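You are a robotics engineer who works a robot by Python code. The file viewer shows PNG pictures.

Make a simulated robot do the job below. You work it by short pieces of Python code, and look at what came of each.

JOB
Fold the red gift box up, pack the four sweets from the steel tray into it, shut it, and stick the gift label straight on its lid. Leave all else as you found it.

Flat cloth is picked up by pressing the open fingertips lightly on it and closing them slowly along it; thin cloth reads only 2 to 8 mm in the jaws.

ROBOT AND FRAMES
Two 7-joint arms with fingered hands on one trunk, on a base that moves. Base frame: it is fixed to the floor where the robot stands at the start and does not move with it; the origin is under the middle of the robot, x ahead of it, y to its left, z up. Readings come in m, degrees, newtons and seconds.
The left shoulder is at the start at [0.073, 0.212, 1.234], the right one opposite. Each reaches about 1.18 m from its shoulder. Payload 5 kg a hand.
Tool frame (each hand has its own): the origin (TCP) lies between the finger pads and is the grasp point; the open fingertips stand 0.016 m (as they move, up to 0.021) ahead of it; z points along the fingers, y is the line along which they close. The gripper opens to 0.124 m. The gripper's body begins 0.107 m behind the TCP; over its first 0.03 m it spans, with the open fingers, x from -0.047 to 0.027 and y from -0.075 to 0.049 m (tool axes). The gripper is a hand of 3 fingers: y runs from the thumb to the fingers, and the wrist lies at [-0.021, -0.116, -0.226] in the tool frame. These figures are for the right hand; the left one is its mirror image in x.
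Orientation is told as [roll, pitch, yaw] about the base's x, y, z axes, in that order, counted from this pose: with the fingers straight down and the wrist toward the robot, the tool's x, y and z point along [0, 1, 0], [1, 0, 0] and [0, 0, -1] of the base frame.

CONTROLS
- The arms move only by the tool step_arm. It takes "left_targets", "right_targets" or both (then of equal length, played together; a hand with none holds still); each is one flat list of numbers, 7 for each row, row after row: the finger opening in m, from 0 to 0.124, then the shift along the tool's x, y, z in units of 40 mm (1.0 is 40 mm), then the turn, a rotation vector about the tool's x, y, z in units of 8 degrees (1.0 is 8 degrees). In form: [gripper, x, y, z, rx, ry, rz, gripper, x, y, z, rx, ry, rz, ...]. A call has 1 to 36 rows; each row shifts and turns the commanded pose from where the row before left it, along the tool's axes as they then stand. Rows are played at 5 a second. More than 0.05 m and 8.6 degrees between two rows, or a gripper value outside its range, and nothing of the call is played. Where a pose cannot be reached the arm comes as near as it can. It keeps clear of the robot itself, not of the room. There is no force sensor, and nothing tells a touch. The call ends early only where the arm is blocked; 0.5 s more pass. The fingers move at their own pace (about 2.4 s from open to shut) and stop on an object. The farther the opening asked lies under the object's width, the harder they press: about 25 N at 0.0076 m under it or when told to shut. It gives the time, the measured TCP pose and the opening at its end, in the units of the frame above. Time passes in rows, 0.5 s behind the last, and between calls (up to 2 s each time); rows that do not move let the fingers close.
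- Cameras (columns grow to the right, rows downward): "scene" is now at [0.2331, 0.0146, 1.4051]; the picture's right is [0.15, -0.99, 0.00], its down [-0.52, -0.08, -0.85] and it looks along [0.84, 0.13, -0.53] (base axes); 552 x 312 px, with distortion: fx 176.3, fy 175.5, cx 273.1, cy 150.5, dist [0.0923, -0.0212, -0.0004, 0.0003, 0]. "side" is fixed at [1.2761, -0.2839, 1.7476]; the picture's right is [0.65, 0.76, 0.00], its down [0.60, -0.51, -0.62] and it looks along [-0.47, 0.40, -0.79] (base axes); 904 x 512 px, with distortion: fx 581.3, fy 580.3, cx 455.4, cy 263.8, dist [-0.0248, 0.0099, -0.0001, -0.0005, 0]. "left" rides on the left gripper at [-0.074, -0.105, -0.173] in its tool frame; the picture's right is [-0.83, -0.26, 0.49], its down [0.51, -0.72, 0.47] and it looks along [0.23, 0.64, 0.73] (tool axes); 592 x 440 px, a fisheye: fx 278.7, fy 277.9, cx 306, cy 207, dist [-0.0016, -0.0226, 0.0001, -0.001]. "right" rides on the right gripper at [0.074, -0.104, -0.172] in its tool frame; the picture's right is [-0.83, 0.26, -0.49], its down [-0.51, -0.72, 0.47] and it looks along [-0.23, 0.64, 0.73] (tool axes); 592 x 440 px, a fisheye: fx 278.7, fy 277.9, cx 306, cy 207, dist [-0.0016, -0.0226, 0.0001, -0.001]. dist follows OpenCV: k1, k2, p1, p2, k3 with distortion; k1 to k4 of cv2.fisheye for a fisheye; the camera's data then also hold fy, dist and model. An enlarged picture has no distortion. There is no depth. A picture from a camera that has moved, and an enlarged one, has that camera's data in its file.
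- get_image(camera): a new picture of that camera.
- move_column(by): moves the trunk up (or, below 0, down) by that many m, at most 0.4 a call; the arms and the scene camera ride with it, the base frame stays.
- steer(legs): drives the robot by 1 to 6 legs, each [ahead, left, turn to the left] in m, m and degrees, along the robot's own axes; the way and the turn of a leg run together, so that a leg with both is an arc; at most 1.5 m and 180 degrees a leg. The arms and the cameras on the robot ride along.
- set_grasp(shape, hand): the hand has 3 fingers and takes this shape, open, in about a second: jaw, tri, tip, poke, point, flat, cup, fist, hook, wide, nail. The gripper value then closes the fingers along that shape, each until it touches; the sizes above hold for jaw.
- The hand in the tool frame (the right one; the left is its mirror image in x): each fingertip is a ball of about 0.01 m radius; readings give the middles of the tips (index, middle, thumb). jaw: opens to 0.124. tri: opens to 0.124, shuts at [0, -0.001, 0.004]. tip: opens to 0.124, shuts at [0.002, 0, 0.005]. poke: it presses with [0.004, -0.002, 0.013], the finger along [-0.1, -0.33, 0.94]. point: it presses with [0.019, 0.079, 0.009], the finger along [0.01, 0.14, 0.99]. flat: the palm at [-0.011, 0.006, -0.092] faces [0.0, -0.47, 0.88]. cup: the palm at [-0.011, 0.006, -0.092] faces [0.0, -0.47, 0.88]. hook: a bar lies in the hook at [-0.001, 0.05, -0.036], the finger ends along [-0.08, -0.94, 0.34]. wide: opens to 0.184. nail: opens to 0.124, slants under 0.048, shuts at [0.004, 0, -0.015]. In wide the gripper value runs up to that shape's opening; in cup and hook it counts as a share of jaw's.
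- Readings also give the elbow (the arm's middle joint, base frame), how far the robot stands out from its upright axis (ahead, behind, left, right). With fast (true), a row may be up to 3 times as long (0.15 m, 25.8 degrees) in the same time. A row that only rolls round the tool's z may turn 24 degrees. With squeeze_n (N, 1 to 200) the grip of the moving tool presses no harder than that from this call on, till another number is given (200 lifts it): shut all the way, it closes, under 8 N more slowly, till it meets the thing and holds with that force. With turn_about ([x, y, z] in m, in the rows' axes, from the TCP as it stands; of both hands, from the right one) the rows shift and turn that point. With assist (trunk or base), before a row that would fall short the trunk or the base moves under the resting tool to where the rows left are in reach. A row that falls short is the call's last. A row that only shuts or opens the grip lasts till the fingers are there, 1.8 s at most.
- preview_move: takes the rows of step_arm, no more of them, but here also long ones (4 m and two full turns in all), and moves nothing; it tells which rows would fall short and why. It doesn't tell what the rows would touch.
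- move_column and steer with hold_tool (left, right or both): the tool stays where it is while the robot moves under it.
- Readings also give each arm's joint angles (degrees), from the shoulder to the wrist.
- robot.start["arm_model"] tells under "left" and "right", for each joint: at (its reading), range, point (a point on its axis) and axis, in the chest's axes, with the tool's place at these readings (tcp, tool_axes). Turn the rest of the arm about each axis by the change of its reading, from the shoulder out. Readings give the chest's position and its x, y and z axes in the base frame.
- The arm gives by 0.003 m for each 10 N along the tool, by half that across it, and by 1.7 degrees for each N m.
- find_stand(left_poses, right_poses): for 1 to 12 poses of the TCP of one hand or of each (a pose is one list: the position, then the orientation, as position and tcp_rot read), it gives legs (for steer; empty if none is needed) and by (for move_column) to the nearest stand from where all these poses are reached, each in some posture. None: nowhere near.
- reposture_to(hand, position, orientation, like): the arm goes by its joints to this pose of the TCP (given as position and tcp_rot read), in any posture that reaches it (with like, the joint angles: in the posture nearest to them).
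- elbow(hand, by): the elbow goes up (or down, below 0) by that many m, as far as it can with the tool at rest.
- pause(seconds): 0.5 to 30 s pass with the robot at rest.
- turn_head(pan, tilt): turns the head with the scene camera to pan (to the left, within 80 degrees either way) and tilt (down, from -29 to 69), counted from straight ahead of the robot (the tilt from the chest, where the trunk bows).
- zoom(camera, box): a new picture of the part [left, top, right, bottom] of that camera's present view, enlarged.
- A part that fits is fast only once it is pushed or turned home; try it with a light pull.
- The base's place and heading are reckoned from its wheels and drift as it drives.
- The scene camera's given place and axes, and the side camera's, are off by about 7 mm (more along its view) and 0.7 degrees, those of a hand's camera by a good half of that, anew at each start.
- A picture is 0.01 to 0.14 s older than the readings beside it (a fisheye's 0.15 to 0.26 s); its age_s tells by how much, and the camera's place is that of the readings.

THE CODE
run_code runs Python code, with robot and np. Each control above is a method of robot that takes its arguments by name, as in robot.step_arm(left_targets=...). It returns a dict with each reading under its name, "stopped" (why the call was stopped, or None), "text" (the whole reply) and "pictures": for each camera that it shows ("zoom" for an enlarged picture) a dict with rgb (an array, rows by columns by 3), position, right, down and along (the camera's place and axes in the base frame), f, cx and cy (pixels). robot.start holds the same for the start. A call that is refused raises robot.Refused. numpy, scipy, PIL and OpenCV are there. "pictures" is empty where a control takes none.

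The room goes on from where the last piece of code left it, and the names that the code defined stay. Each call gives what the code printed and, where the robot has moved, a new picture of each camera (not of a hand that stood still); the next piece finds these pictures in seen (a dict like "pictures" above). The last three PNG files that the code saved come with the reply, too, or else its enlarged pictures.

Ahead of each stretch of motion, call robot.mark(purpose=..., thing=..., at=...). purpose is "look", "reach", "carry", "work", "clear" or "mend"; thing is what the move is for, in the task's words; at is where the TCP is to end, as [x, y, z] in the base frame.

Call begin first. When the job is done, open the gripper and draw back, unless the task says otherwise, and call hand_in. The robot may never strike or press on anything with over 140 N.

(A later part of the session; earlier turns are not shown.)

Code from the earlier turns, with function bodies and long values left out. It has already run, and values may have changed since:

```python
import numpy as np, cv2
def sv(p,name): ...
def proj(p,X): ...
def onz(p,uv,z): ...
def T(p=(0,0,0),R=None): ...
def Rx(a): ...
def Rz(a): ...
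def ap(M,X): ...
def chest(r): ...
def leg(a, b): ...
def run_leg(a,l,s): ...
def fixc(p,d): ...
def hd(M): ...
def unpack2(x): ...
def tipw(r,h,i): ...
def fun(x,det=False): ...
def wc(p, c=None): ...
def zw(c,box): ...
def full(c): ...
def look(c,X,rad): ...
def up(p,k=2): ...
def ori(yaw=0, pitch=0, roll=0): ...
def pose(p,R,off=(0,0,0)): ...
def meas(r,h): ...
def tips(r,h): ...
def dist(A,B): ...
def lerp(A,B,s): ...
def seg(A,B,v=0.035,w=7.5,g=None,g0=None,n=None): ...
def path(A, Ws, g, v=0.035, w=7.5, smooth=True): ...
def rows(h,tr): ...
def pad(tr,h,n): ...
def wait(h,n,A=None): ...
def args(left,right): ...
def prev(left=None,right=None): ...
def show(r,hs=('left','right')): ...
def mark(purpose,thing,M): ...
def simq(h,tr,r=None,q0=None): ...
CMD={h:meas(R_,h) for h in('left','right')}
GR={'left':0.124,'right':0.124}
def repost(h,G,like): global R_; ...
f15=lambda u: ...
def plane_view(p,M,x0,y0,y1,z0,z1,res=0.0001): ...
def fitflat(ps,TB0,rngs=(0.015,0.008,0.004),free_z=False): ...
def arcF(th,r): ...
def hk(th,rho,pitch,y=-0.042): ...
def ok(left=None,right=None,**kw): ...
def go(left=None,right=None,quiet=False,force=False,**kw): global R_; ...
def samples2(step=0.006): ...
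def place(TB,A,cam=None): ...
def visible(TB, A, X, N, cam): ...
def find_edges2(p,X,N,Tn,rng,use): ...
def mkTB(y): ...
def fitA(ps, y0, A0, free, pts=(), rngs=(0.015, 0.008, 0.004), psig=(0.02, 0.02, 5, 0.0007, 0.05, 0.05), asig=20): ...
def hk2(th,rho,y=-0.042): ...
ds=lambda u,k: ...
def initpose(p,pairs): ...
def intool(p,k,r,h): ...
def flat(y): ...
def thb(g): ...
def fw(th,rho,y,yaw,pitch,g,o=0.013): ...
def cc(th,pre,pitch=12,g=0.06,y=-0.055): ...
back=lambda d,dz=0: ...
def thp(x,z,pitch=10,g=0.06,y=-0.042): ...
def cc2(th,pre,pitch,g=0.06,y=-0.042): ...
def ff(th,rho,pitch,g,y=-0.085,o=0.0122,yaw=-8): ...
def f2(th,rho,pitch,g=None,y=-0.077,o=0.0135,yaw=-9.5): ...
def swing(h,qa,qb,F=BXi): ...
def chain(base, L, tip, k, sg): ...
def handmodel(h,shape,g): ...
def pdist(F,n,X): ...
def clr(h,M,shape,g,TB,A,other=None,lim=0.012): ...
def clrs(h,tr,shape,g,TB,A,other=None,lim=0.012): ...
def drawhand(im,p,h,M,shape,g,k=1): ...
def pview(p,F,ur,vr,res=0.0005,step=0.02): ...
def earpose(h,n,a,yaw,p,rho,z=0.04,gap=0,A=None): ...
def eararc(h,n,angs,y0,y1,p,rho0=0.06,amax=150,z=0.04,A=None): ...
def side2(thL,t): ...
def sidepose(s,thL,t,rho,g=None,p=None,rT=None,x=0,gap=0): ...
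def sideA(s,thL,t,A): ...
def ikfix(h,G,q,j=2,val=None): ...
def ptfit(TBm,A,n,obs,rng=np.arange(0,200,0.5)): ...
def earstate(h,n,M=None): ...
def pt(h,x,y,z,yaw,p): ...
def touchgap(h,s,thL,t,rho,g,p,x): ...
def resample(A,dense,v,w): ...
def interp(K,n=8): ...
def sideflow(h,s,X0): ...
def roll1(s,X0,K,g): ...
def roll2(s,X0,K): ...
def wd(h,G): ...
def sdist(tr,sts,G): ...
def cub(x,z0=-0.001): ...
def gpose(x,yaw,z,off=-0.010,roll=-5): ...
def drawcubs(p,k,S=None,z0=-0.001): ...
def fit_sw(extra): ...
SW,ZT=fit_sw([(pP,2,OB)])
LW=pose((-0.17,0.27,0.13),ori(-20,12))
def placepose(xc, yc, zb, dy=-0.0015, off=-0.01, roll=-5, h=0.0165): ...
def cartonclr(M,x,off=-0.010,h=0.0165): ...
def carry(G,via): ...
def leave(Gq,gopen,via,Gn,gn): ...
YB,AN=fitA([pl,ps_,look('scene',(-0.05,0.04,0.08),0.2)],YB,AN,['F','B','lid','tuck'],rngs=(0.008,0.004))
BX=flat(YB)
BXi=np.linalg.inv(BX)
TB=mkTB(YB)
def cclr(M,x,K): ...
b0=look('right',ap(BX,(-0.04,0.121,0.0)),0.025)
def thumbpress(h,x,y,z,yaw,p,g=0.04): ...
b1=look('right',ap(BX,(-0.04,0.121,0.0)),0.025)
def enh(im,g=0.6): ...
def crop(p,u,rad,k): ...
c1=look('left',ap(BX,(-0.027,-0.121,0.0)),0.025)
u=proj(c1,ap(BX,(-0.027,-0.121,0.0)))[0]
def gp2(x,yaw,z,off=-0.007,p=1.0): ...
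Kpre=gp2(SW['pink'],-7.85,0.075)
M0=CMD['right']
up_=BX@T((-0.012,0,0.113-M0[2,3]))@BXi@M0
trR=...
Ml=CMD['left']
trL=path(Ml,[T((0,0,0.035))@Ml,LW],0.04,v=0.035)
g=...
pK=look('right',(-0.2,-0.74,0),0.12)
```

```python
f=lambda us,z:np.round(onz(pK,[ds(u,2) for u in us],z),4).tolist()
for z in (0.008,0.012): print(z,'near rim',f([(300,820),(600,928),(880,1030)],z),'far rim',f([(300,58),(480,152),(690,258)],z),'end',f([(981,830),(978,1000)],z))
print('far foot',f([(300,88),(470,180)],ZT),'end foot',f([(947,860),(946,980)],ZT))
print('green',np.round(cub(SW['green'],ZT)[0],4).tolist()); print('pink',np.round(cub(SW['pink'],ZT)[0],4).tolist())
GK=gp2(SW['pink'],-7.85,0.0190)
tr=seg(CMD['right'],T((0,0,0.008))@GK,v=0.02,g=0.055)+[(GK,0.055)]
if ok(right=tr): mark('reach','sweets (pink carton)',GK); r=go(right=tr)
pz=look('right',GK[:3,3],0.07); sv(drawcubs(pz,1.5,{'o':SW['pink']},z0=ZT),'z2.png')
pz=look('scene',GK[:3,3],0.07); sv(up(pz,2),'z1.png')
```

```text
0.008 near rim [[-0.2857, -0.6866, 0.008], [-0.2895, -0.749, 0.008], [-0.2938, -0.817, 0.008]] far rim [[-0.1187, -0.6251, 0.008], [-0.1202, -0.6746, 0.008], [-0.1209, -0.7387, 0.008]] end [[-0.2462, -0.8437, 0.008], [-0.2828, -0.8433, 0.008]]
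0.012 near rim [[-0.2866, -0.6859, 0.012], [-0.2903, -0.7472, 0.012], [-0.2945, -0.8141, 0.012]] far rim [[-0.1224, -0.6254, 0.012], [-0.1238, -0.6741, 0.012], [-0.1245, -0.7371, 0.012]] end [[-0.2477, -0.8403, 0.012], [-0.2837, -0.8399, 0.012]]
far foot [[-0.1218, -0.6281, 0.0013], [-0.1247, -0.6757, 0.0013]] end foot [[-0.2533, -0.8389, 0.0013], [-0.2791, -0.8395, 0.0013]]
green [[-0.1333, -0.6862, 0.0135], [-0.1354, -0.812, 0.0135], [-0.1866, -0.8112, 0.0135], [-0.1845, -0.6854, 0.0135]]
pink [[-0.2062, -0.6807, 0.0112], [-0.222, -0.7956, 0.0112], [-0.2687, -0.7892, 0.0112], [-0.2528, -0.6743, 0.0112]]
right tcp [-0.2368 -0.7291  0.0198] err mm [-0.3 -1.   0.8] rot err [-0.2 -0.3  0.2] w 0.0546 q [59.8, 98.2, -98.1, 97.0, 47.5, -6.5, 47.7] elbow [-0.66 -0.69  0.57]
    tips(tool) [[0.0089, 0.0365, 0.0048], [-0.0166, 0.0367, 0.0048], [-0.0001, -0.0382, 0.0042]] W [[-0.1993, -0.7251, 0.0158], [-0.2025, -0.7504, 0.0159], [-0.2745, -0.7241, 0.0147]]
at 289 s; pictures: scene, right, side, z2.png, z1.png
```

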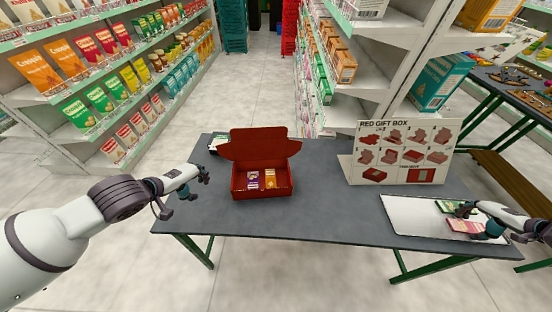

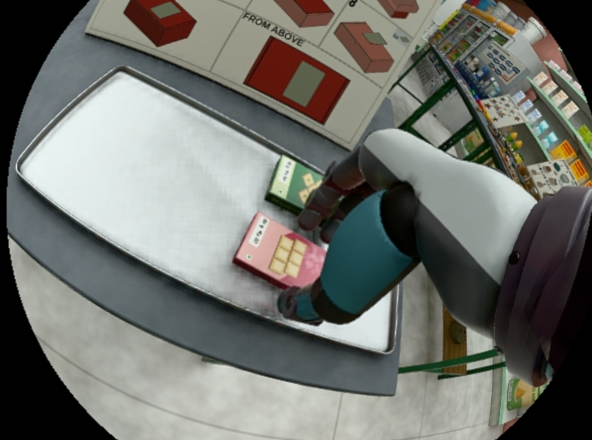

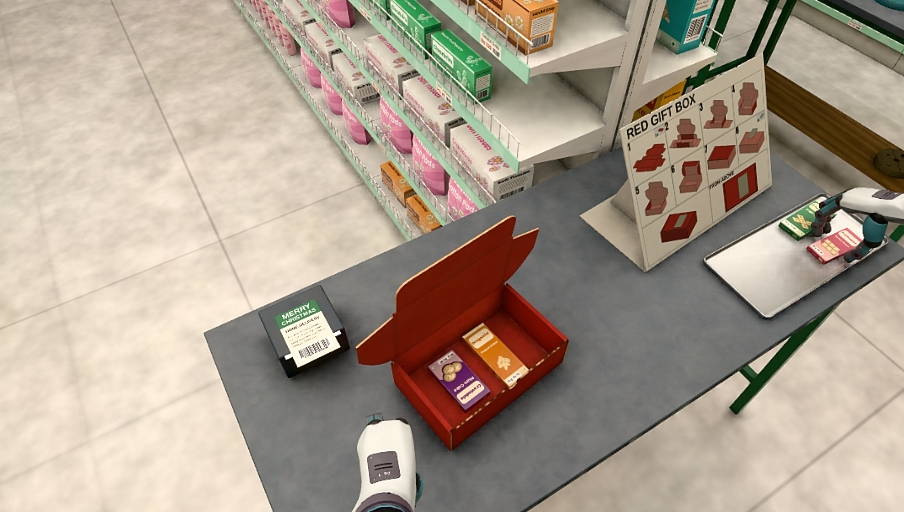

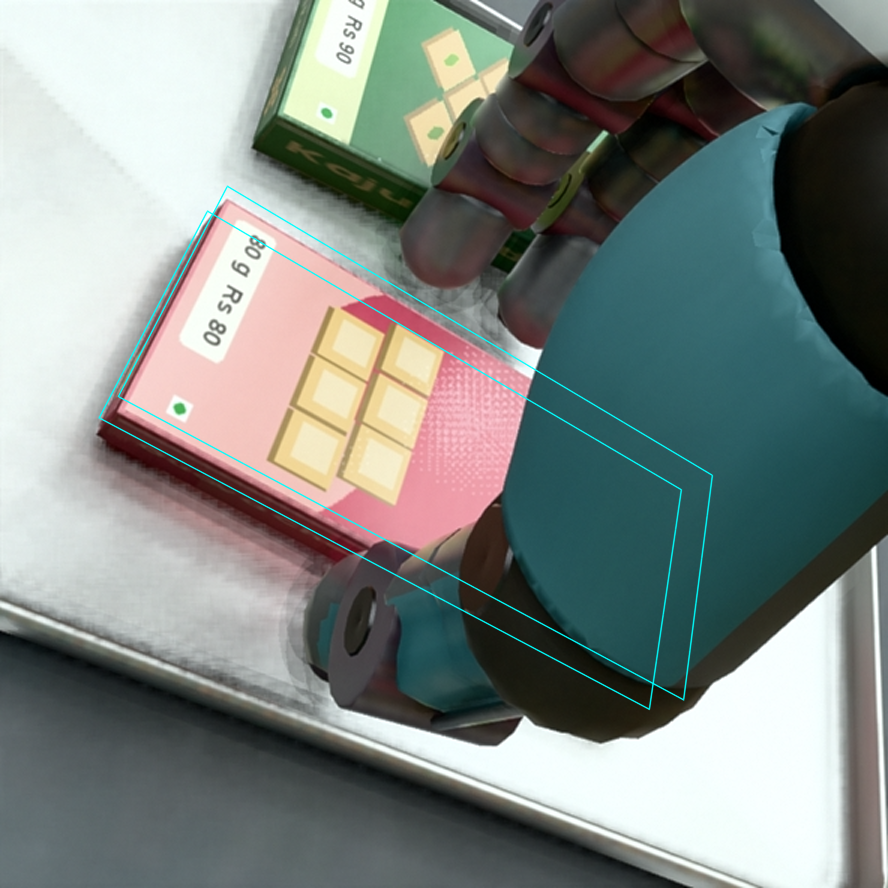

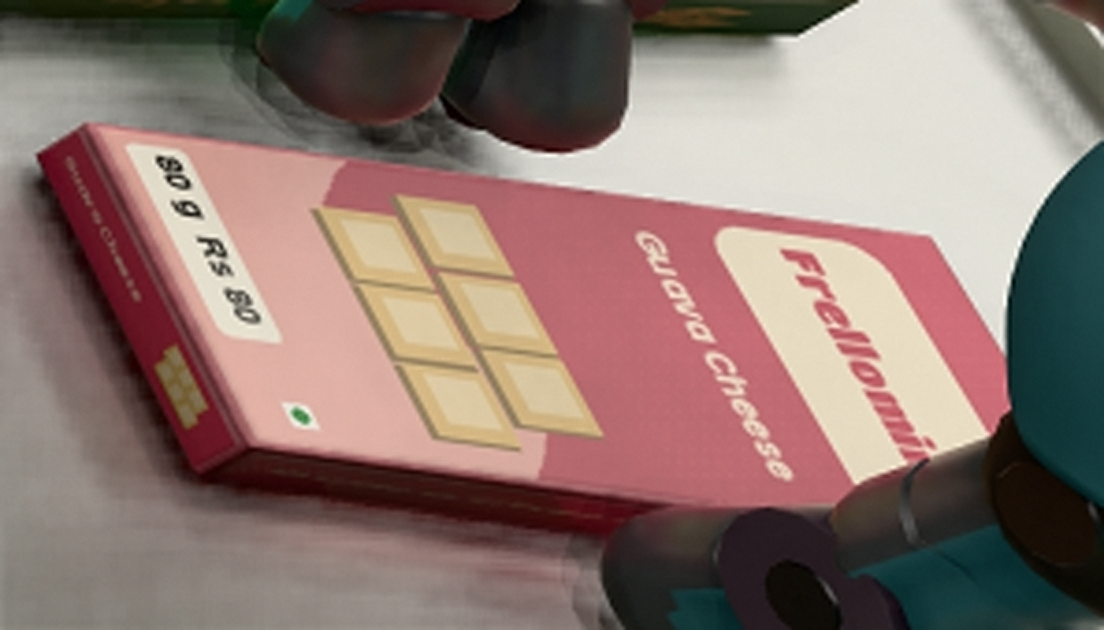

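```python
tp=ap(GK,(0,-0.0382,0.0042)); GK2=pose(tp+Rz(-7.85)@[-0.0015,0,-0.0004],ori(-7.85,-0.7,0),(0,-0.0382,0.0042))
r=go(right=[(GK2,None),(GK2,0.0),(GK2,0.0),(GK2,0.0),(GK2,0.0)],squeeze_n=18)
mark('carry','sweets (pink carton)',BX@pose((0,0.042,0.03),ori(90,0)))
r=go(right=[(T((0,0,d))@GK2,None) for d in (0.003,0.007,0.013,0.022)])
pz=look('right',CMD['right'][:3,3],0.07); sv(up(pz,1.5),'z2.png')
pz=look('scene',CMD['right'][:3,3],0.08); sv(up(pz,2),'z1.png')
```

```text
right tcp [-0.2395 -0.7289  0.0179] err mm [-1.7 -1.1  0.4] rot err [-0.2 -0.1 -0.1] w 0.0428 q [53.3, 98.0, -91.9, 96.8, 56.5, -7.7, 40.0] elbow [-0.65 -0.69  0.57]
    tips(tool) [[0.008, 0.0298, 0.0053], [-0.0158, 0.0311, 0.0042], [0.0007, -0.0323, 0.0027]] W [[-0.209, -0.7251, 0.0122], [-0.2109, -0.7489, 0.0134], [-0.2714, -0.7238, 0.0155]]
right tcp [-0.2374 -0.7283  0.0385] err mm [ 0.4 -0.4 -1. ] rot err [-0.2  0.  -0.1] w 0.0426 q [50.3, 99.7, -87.6, 98.5, 62.5, -8.7, 34.6] elbow [-0.66 -0.69  0.58]
    tips(tool) [[0.008, 0.0298, 0.0053], [-0.0158, 0.0311, 0.0042], [0.0007, -0.0323, 0.0027]] W [[-0.2069, -0.7245, 0.0328], [-0.2088, -0.7482, 0.0339], [-0.2693, -0.7231, 0.0362]]
at 291 s; pictures: scene, right, side, z2.png, z1.png
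```

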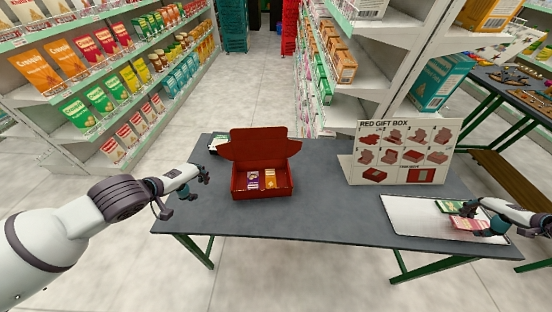

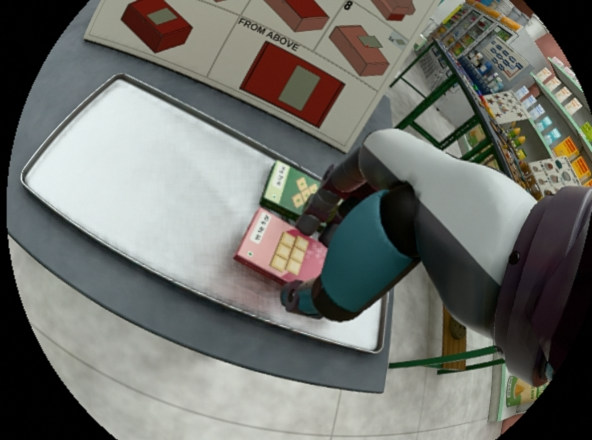

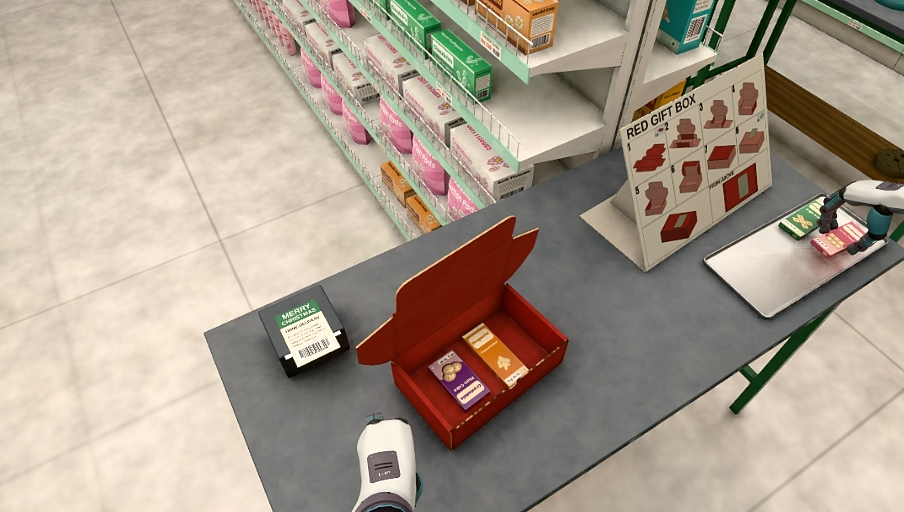

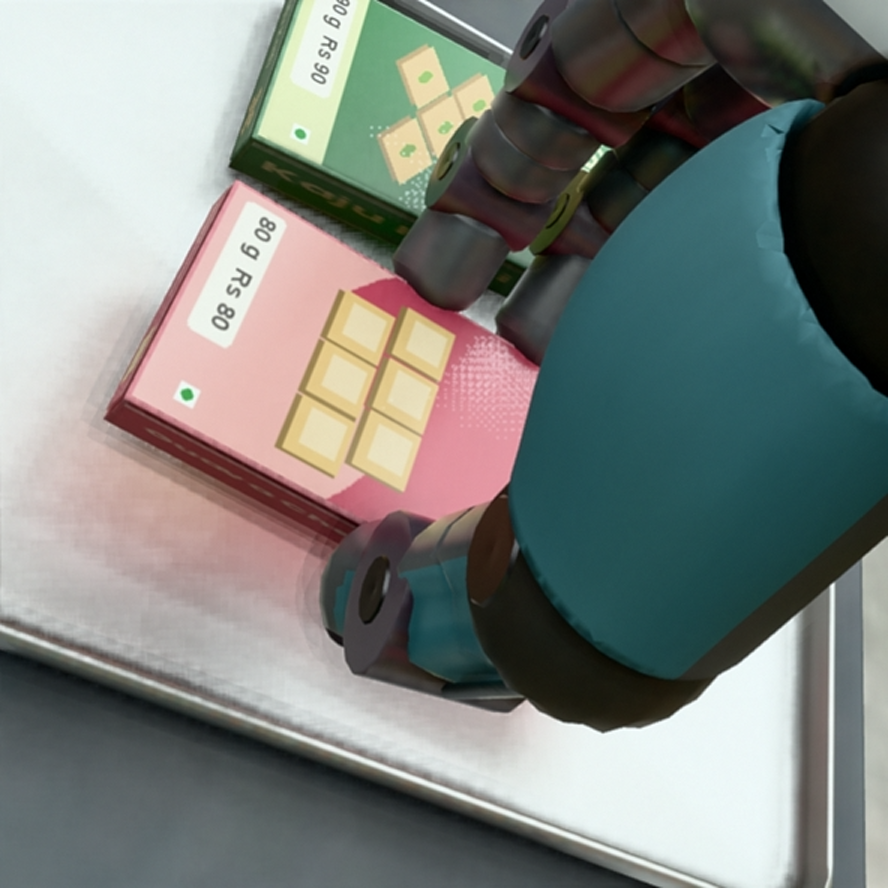

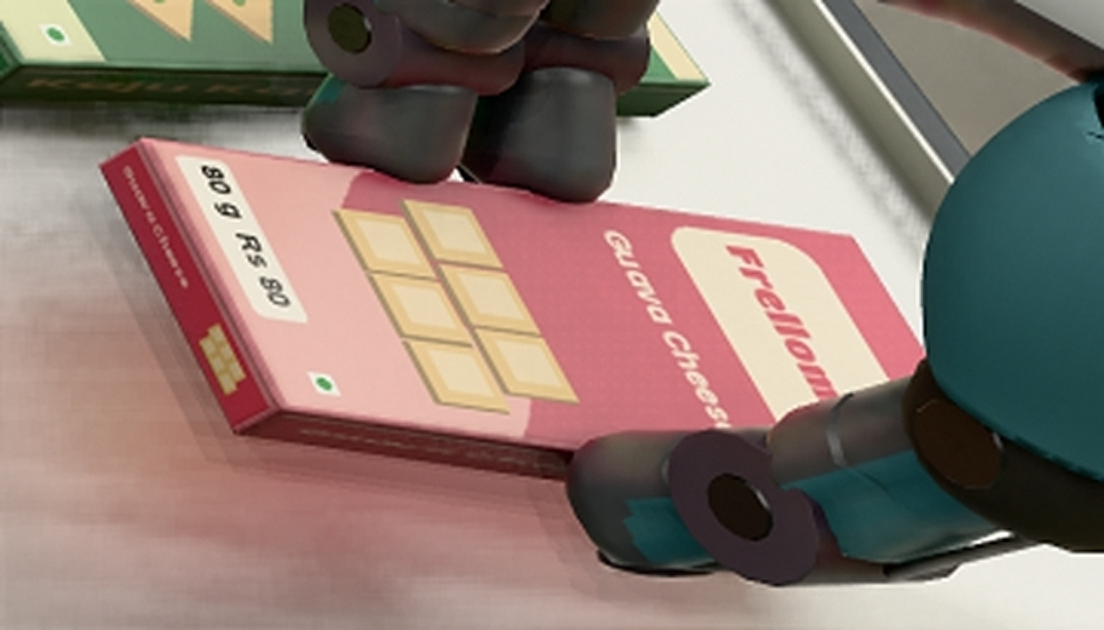

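```python
import inspect
print(SW)
print(YB,AN); print(CMD['right'],GR)
pl=full('left'); ps=look('side',(-0.05,0.04,0.05),0.3); pc=look('scene',(-0.05,0.04,0.08),0.2); pr=full('right')
sv(up(pl,2),'z1.png'); sv(ps,'z2.png'); sv(up(pr,2),'z3.png')
```

```text
{'purple': array([ -0.2036,  -0.522 , -16.8184,   0.1048,   0.0558,   0.0115]), 'orange': array([-0.1975, -0.614 , -6.1365,  0.1302,  0.0498,  0.0098]), 'green': array([-0.16  , -0.7487, -0.948 ,  0.0512,  0.1258,  0.0122]), 'pink': array([-0.2374, -0.735 , -7.8478,  0.0471,  0.116 ,  0.0099])}
[-0.0577  0.046   5.2707  0.0007  0.0029  0.0089] {'B': np.float64(86.8097060471238), 'lid': np.float64(8.501389881606194), 'tuck': np.float64(3.7294618053191027), 'F': np.float64(88.34810968801628), 'FL': 90, 'BL': 90, 'L': 90, 'Ls': 90, 'Li': 90, 'BR': 90, 'FR': 90, 'R': 90, 'Rs': 90, 'Ri': 90}
[[ 0.1366  0.9906 -0.0121 -0.2378]
 [ 0.9906 -0.1366  0.0017 -0.7279]
 [ 0.     -0.0122 -0.9999  0.0395]
 [ 0.      0.      0.      1.    ]] {'left': 0.04, 'right': 0.0}
at 291 s; pictures: z1.png, z2.png, z3.png
```

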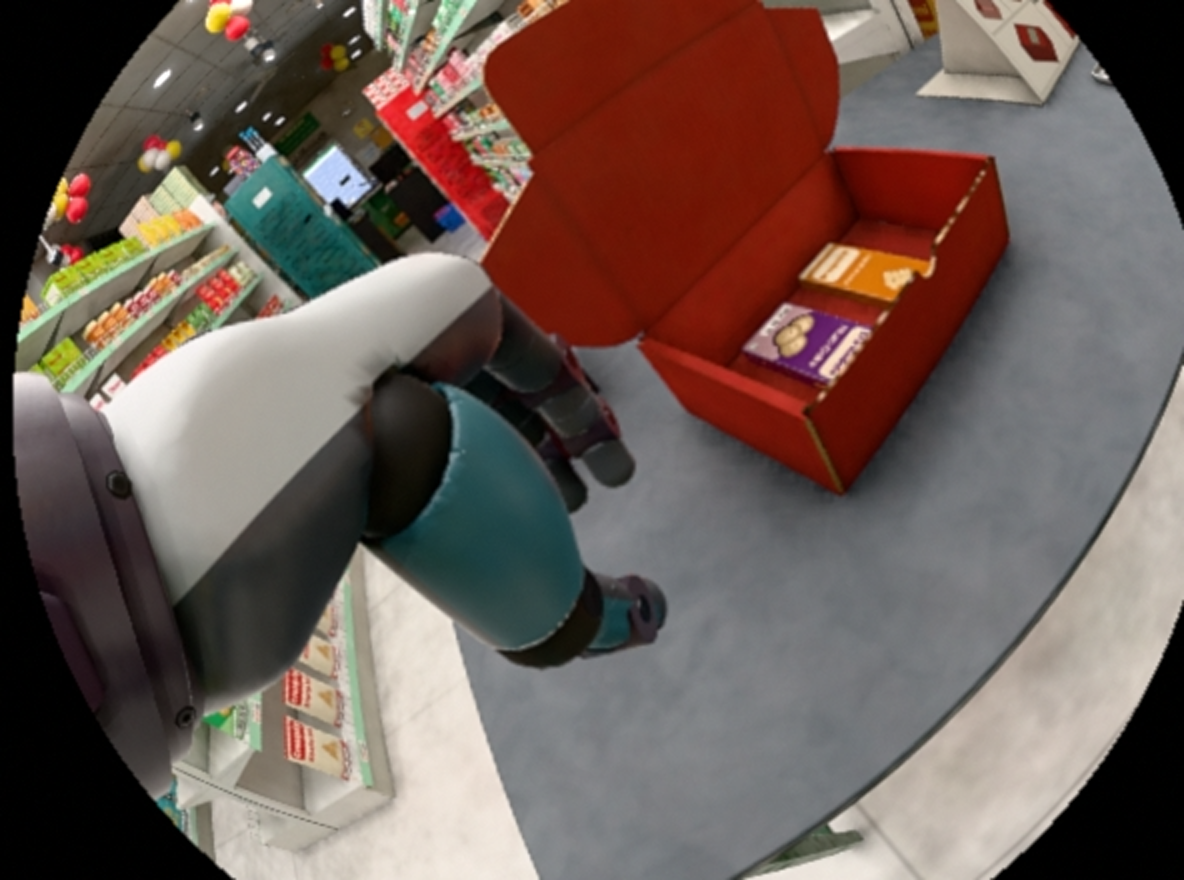

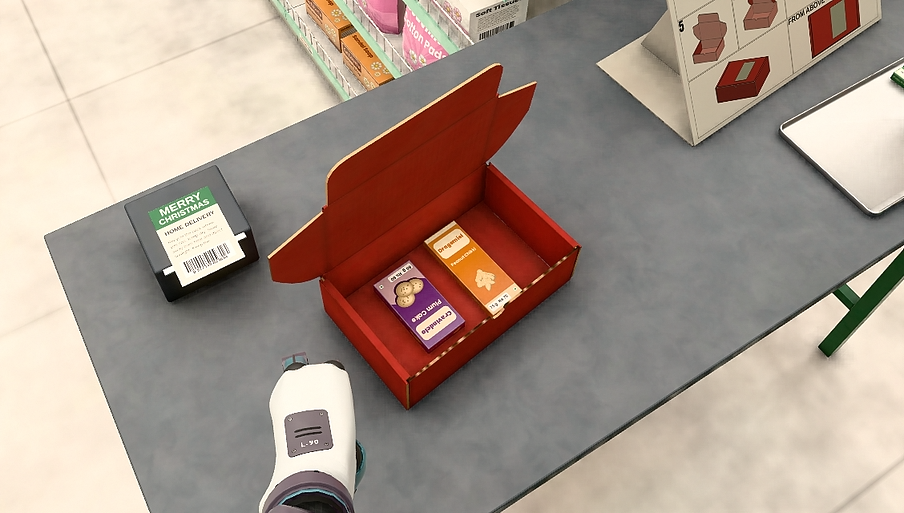

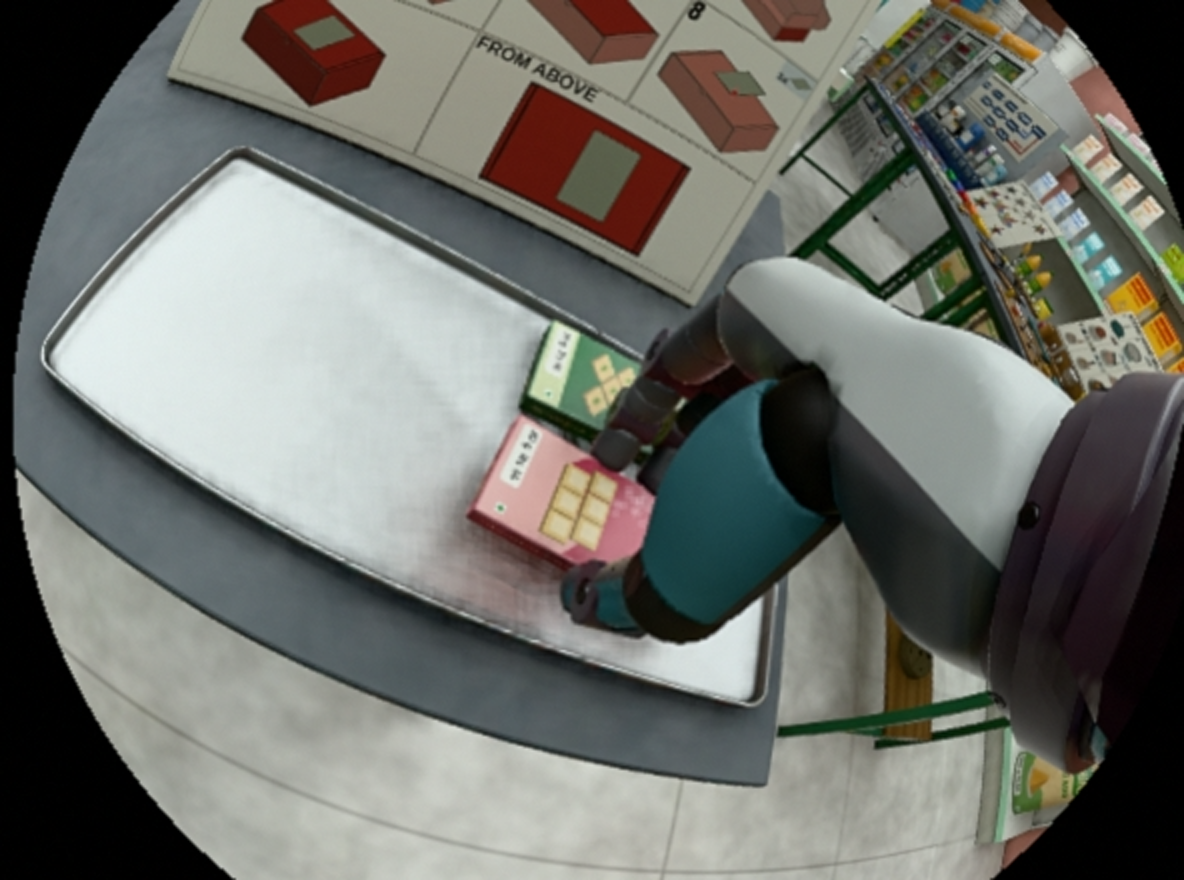

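```python
YBn,ANn=fitA([pl,ps,pc],YB,AN,['F','B','lid','tuck'],rngs=(0.008,0.004))
Kp=T((-0.007,-0.001,0.0166),Rx(0.7)@np.diag([1.,-1,-1]))
print('carton now',np.round(CMD['right']@Kp,3))
GPp=BX@T((-0.008,0.043,0.0125+0.0166),ori(90,-0.7,0))
print('carton there',np.round(BXi@GPp@Kp,4))
Wp=[pose((-0.225,-0.66,0.052),ori(2,-0.7)),pose((-0.19,-0.42,0.06),ori(45,-0.7)),pose((-0.12,-0.27,0.105),ori(78,-0.7,-3)),BX@T((-0.025,-0.17,0.118),ori(90,-0.7,-5)),BX@T((-0.008,0.03,0.112),ori(90,-0.7,-5))]
trp=path(CMD['right'],Wp+[BX@T((-0.008,0.043,0.075),ori(90,-0.7,-3)),BX@T((-0.008,0.043,0.045),ori(90,-0.7,-1))],None,v=0.036,w=7)
print(len(trp))
for i,(M,_) in enumerate(trp):
    o=clr('right',M,'jaw',0.047,TB,AN,other=('left',CMD['left'],'jaw',0.04)); c_=cclr(M,SW['pink'],Kp)
    print(i,np.round(ap(BXi,M[:3,3]),3),o,c_)
print(clr('right',GPp,'jaw',0.06,TB,AN),cclr(GPp,SW['pink'],Kp))
print(ok(None,trp))
for q,e,el in simq('right',trp)[::3]: print(np.round(q),round(e,4),np.round(el,2))
```

```text
pose [-0.0583  0.0459  5.2074  0.0003 -0.0002  0.0104] n [203, 267, 194] med 0.52 {'F': (88.5, 0.6), 'B': (86.6, 0.5), 'lid': (8.6, 0.8), 'tuck': (3.8, 0.8)}
carton now [[ 0.137 -0.99   0.024 -0.24 ]
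 [ 0.991  0.137 -0.003 -0.735]
 [ 0.     0.024  1.     0.023]
 [ 0.     0.     0.     1.   ]]
carton there [[-1.     -0.      0.     -0.001 ]
 [ 0.     -0.9997  0.0244  0.0418]
 [ 0.      0.0244  0.9997  0.0125]
 [ 0.      0.      0.      1.    ]]
25
0 [-0.241 -0.72   0.046] {} {}
1 [-0.231 -0.686  0.05 ] {} {}
2 [-0.223 -0.651  0.053] {} {}
3 [-0.214 -0.616  0.054] {} {}
4 [-0.206 -0.581  0.056] {} {}
5 [-0.197 -0.546  0.057] {} {}
6 [-0.188 -0.512  0.059] {} {}
7 [-0.177 -0.478  0.062] {} {}
8 [-0.165 -0.444  0.067] {} {}
9 [-0.15  -0.412  0.073] {} {}
10 [-0.134 -0.382  0.082] {} {}
11 [-0.116 -0.352  0.091] {} {}
12 [-0.099 -0.321  0.099] {} {}
13 [-0.083 -0.29   0.105] {} {}
14 [-0.067 -0.258  0.11 ] {} {}
15 [-0.051 -0.226  0.113] {} {}
16 [-0.038 -0.192  0.115] {} {}
17 [-0.029 -0.158  0.116] {} {}
18 [-0.022 -0.122  0.116] {} {}
19 [-0.018 -0.087  0.116] {} {}
20 [-0.015 -0.051  0.114] {} {}
21 [-0.012 -0.015  0.112] {} {}
22 [-0.009  0.02   0.106] {} {}
23 [-0.008  0.041  0.081] {'tuck/wrist': 3} {}
24 [-0.008  0.043  0.045] {'lid/wrist': 12, 'tuck/wrist': -6} {}
{'lid/wrist': 5, 'tuck/wrist': -8, 'Ls/middle': 11, 'Li/index': 12, 'Li/middle': 10} {}
True
[ 47. 100. -84. 102.  64.  -9.  30.] 0.0 [-0.66 -0.69  0.59]
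[ 38.  98. -72. 109.  78. -11.   5.] 0.0 [-0.64 -0.69  0.58]
[ 37.  93. -66. 114.  88. -19. -17.] 0.0 [-0.61 -0.69  0.55]
[ 40.  83. -60. 116.  90. -33. -32.] 0.0 [-0.57 -0.69  0.48]
[ 47.  70. -57. 113.  91. -50. -44.] 0.0 [-0.5  -0.65  0.41]
[ 53.  57. -58. 109.  89. -61. -50.] 0.0 [-0.41 -0.59  0.36]
[ 58.  45. -62. 105.  85. -65. -47.] 0.0 [-0.35 -0.53  0.33]
[ 61.  34. -66. 103.  78. -65. -39.] 0.0 [-0.3  -0.45  0.31]
[ 59.  27. -69.  93.  77. -62. -40.] 0.0 [-0.28 -0.39  0.28]
at 291 s; pictures: scene, side
```

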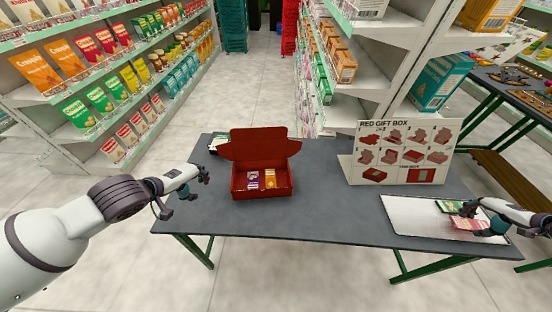

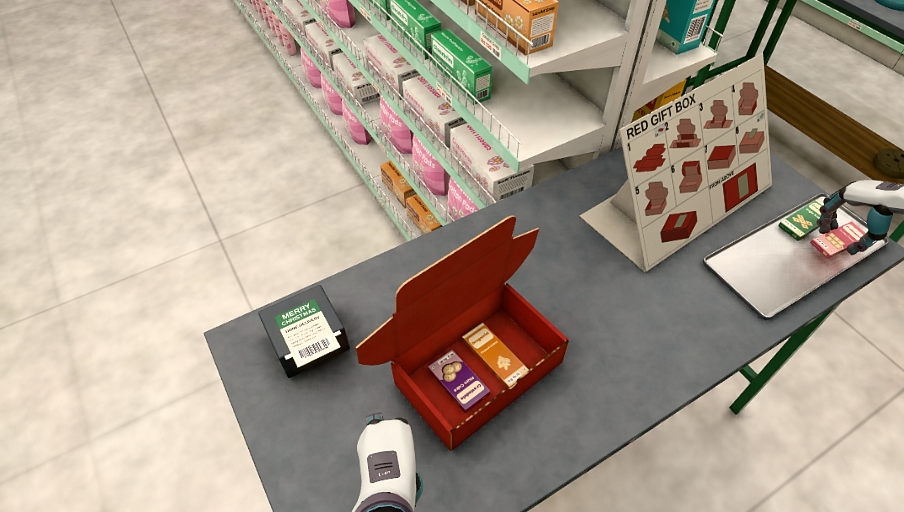

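```python
YB=YBn; AN=ANn; TB=mkTB(YB); BX=flat(YB); BXi=np.linalg.inv(BX)
Kp=T((-0.007,-0.001,0.0166),Rx(-0.7)@np.diag([1.,-1,-1]))
GPp=BX@T((-0.008,0.043,0.0335),ori(90,-0.7,-3.5))
Wp=[pose((-0.225,-0.66,0.052),ori(2,-0.7)),pose((-0.19,-0.42,0.06),ori(45,-0.7)),pose((-0.12,-0.27,0.105),ori(78,-0.7,-3)),BX@T((-0.025,-0.17,0.118),ori(90,-0.7,-5)),BX@T((-0.008,0.03,0.112),ori(90,-0.7,-5))]
trp=path(CMD['right'],Wp+[BX@T((-0.008,0.043,0.075),ori(90,-0.7,-5)),BX@T((-0.008,0.043,0.052),ori(90,-0.7,-4.5))],None,v=0.036,w=7)
trp=[(lerp(CMD['right'],trp[0][0],0.4),None)]+trp+[(lerp(trp[-1][0],GPp,0.7),None),(GPp,None)]
for i,(M,_) in enumerate(trp):
    o=clr('right',M,'jaw',0.047,TB,AN,other=('left',CMD['left'],'jaw',0.04)); c_=cclr(M,SW['pink'],Kp)
    if o or c_: print(i,np.round(ap(BXi,M[:3,3]),3),o,c_)
if ok(None,trp):
    mark('carry','pink sweet carton',GPp); r=go(None,trp)
    pl=full('left'); pr=full('right'); ps=look('side',(-0.05,0.04,0.05),0.2)
    sv(up(pl,2),'z1.png'); sv(ps,'z2.png'); sv(up(pr,2),'z3.png')
```

```text
24 [-0.008  0.039  0.087] {'tuck/wrist': 11} {}
25 [-0.008  0.043  0.052] {'tuck/wrist': 7} {}
26 [-0.008  0.043  0.039] {'tuck/wrist': 6} {}
27 [-0.008  0.043  0.034] {'tuck/wrist': 6} {}
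right tcp [-0.0706  0.0866  0.0332] err mm [-0.4 -1.4 -0.3] rot err [ 0.  -0.4  0.1] w 0.0426 q [62.2, 28.3, -76.6, 93.8, 77.5, -55.3, -39.5] elbow [-0.28 -0.41  0.3 ]
    tips(tool) [[0.008, 0.0298, 0.0053], [-0.0159, 0.0317, 0.0048], [0.0007, -0.0323, 0.0027]] W [[-0.0809, 0.1155, 0.027], [-0.0574, 0.1196, 0.0291], [-0.0681, 0.0544, 0.0308]]
at 297 s; pictures: scene, right, side, z1.png, z2.png, z3.png
```

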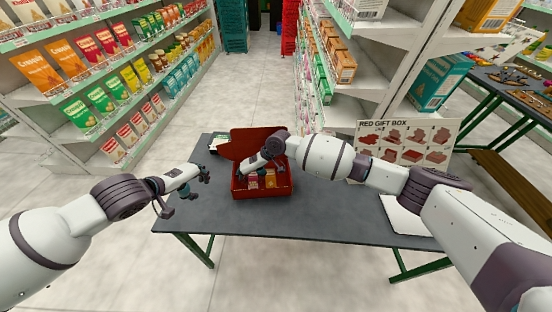

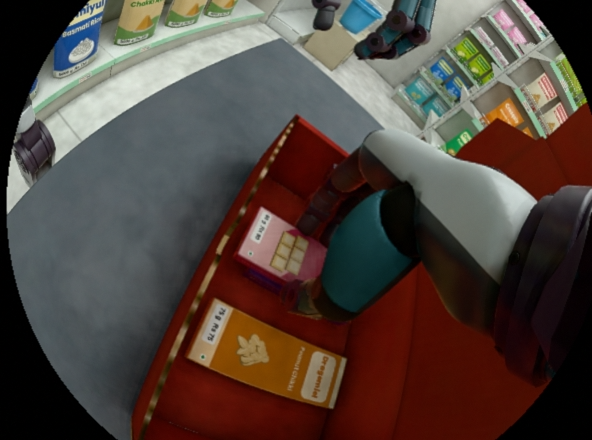

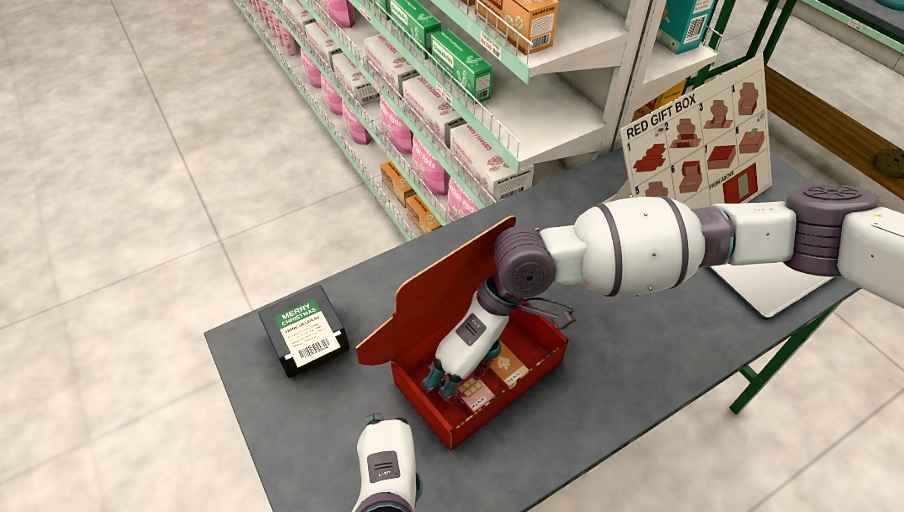

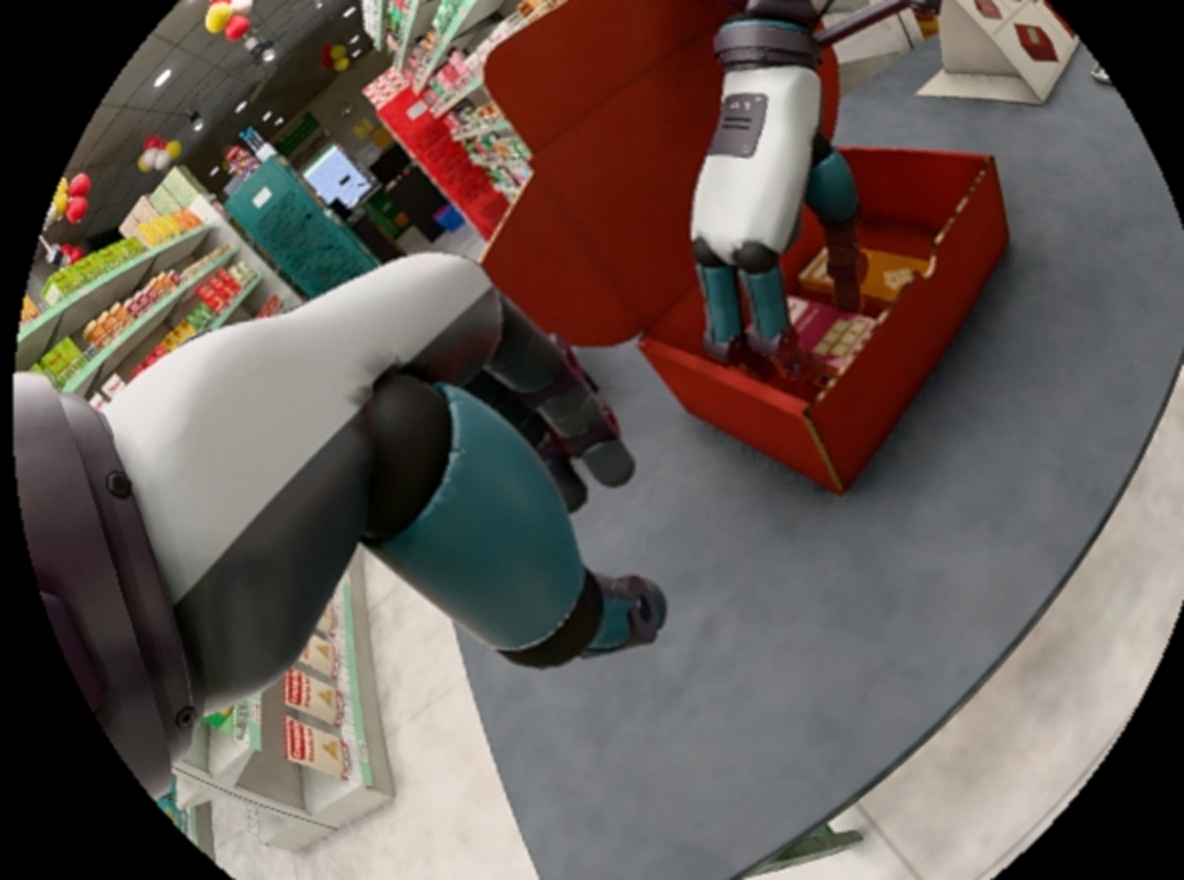

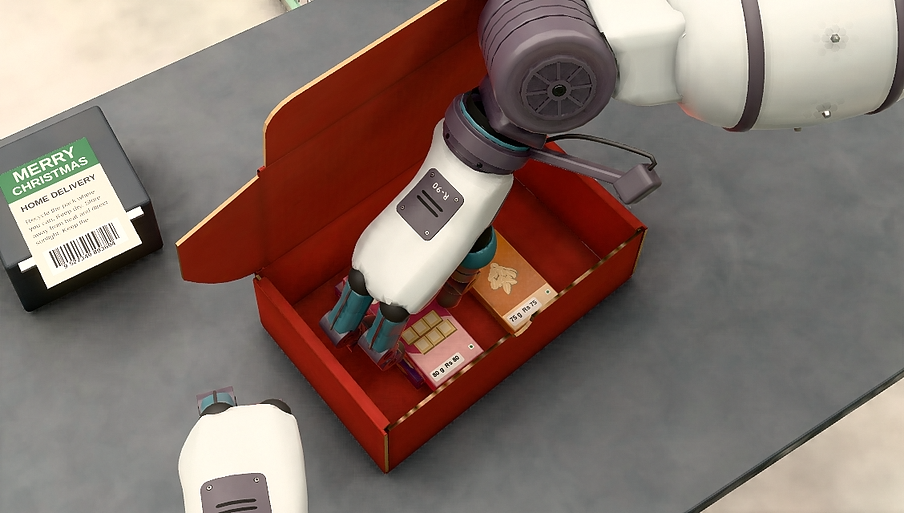

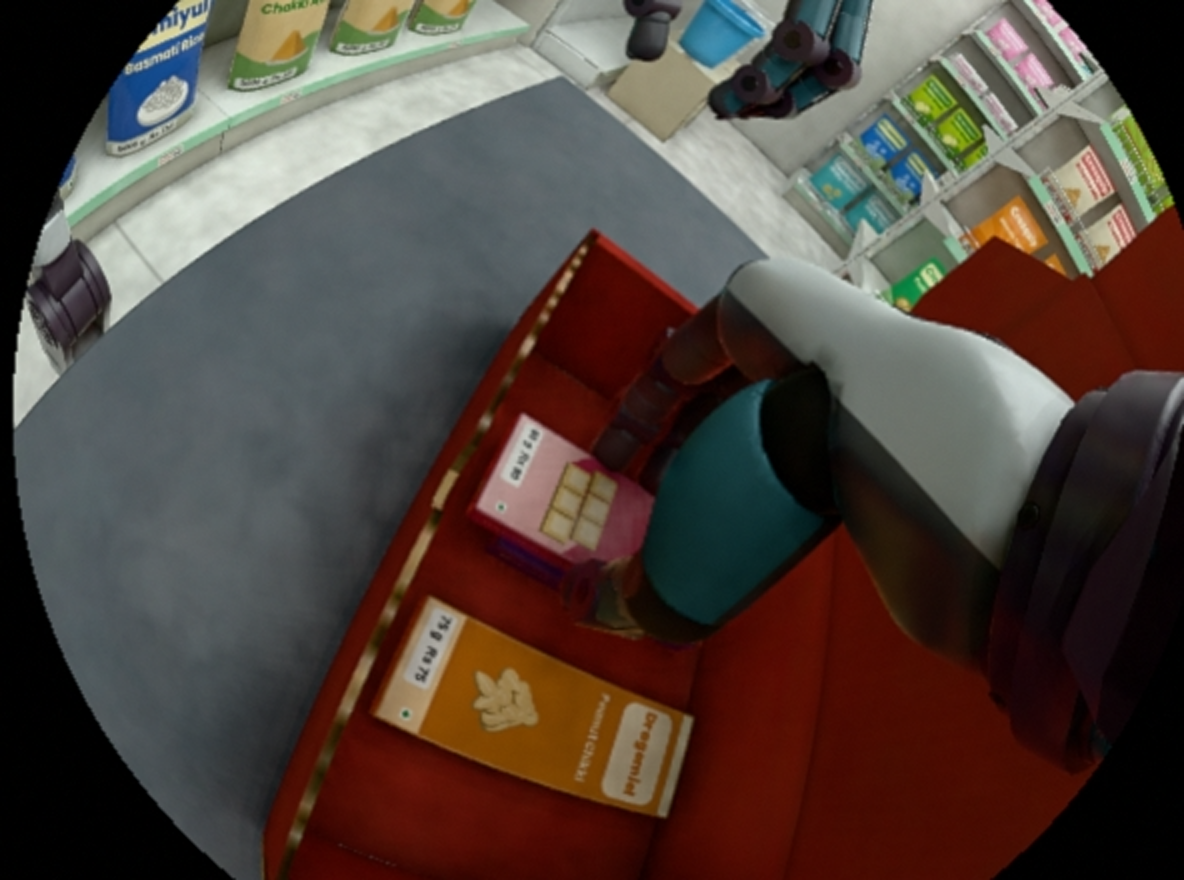

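```python
def fpose(X,z,yaw=-0.95,g=0.062,p=-0.7,Y=-0.7487):
    # finger centres at X (W) and height z; the carton's middle at tool x=-0.007
    return pose((X,Y+0.007,z),ori(yaw,p),(0,g/2+0.0097,0.0048))
GH=fpose(-0.128,0.036)
low=T((0,0,-0.002))@GPp
a=[(low,None),(low,0.056),(low,0.056),(BX@T((-0.008,0.043,0.05),ori(90,-0.7,-4.5)),0.056)]
b=path(a[-1][0],[BX@T((-0.012,0.04,0.115),ori(90,-0.7,-5)),BX@T((-0.04,-0.15,0.125),ori(75,0,-4)),pose((-0.18,-0.33,0.115),ori(48,0)),pose((-0.19,-0.6,0.09),ori(8,0)),T((0,0,0.02))@GH],0.062,v=0.042,w=7.5)
b=[(M,0.056 if i<4 else 0.062) for i,(M,_) in enumerate(b)]
tr=a+b+[(T((0,0,0.006))@GH,None),(GH,None)]
print(len(tr)); clrs('right',tr,'jaw',0.047,TB,AN,other=('left',CMD['left'],'jaw',0.04))
for q,e,el in simq('right',tr)[::4]: print(np.round(q),round(e,4),np.round(el,2))
# clearance to the instruction card (plane from its foot to its top edge)
def cardclr(h,M,shape,g):
    N,X,r=handmodel(h,shape,g); X=ap(M,X)
    P=np.array([(-0.057+(0.097+0.057)*s-0.03*t*0,-0.357-0.42*t,0.26*s) for s in np.linspace(0,1,30) for t in np.linspace(0,1,40)])
    d=np.linalg.norm(X[:,None]-P[None],axis=2).min(1)-r; return N[d.argmin()],round(d.min()*1000)
print([cardclr('right',M,'jaw',0.062) for M,_ in tr[10::2]])
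if ok(None,tr):
    mark('clear','pink sweet carton',b[3][0]); go(None,tr[:1],quiet=True) if False else None
    mark('reach','green sweet carton',GH); r=go(None,tr)
    pl=full('left'); pr=full('right'); ps=look('side',(-0.16,-0.74,0.01),0.12)
    sv(up(pl,2),'z1.png'); sv(drawcubs(ps,1,{'g':SW['green']},ZT),'z2.png'); sv(drawcubs(pr,2,{'g':SW['green']},ZT),'z3.png')
```

```text
28
  row 0 {'tuck/wrist': 6}
  row 1 {'tuck/wrist': 6, 'Ls/middle': 12, 'Li/middle': 11}
  row 2 {'tuck/wrist': 6, 'Ls/middle': 12, 'Li/middle': 11}
  row 3 {'tuck/wrist': 7}
[ 62.  28. -76.  93.  77. -56. -40.] 0.0 [-0.28 -0.4   0.3 ]
[ 63.  29. -73.  99.  76. -60. -36.] 0.0 [-0.28 -0.41  0.31]
[ 60.  48. -67. 111.  78. -58. -30.] 0.0 [-0.35 -0.54  0.35]
[ 50.  68. -61. 120.  77. -47. -19.] 0.0 [-0.48 -0.64  0.41]
[ 40.  88. -60. 122.  75. -30.  -5.] 0.0 [-0.59 -0.69  0.52]
[ 35.  98. -64. 113.  71. -17.  13.] 0.0 [-0.63 -0.69  0.59]
[ 32.  97. -64.  96.  96. -14.  -3.] 0.0 [-0.63 -0.69  0.58]
[(np.str_('thumbtip'), 192), (np.str_('thumbtip'), 161), (np.str_('middletip'), 130), (np.str_('middletip'), 113), (np.str_('middletip'), 112), (np.str_('middletip'), 110), (np.str_('middletip'), 104), (np.str_('middletip'), 89), (np.str_('middletip'), 73)]
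right tcp [-0.1667 -0.7409  0.0402] err mm [ 1.9  0.1 -1.1] rot err [-0.   0.   0.1] w 0.061 q [44.8, 93.3, -75.3, 88.6, 105.0, -14.3, -13.4] elbow [-0.62 -0.69  0.55]
    tips(tool) [[0.0088, 0.04, 0.0053], [-0.0158, 0.041, 0.0053], [0.0, -0.0429, 0.0032]] W [[-0.1267, -0.7327, 0.0344], [-0.126, -0.7573, 0.0344], [-0.2097, -0.7403, 0.0375]]
at 304 s; pictures: scene, right, side, z1.png, z2.png, z3.png
```

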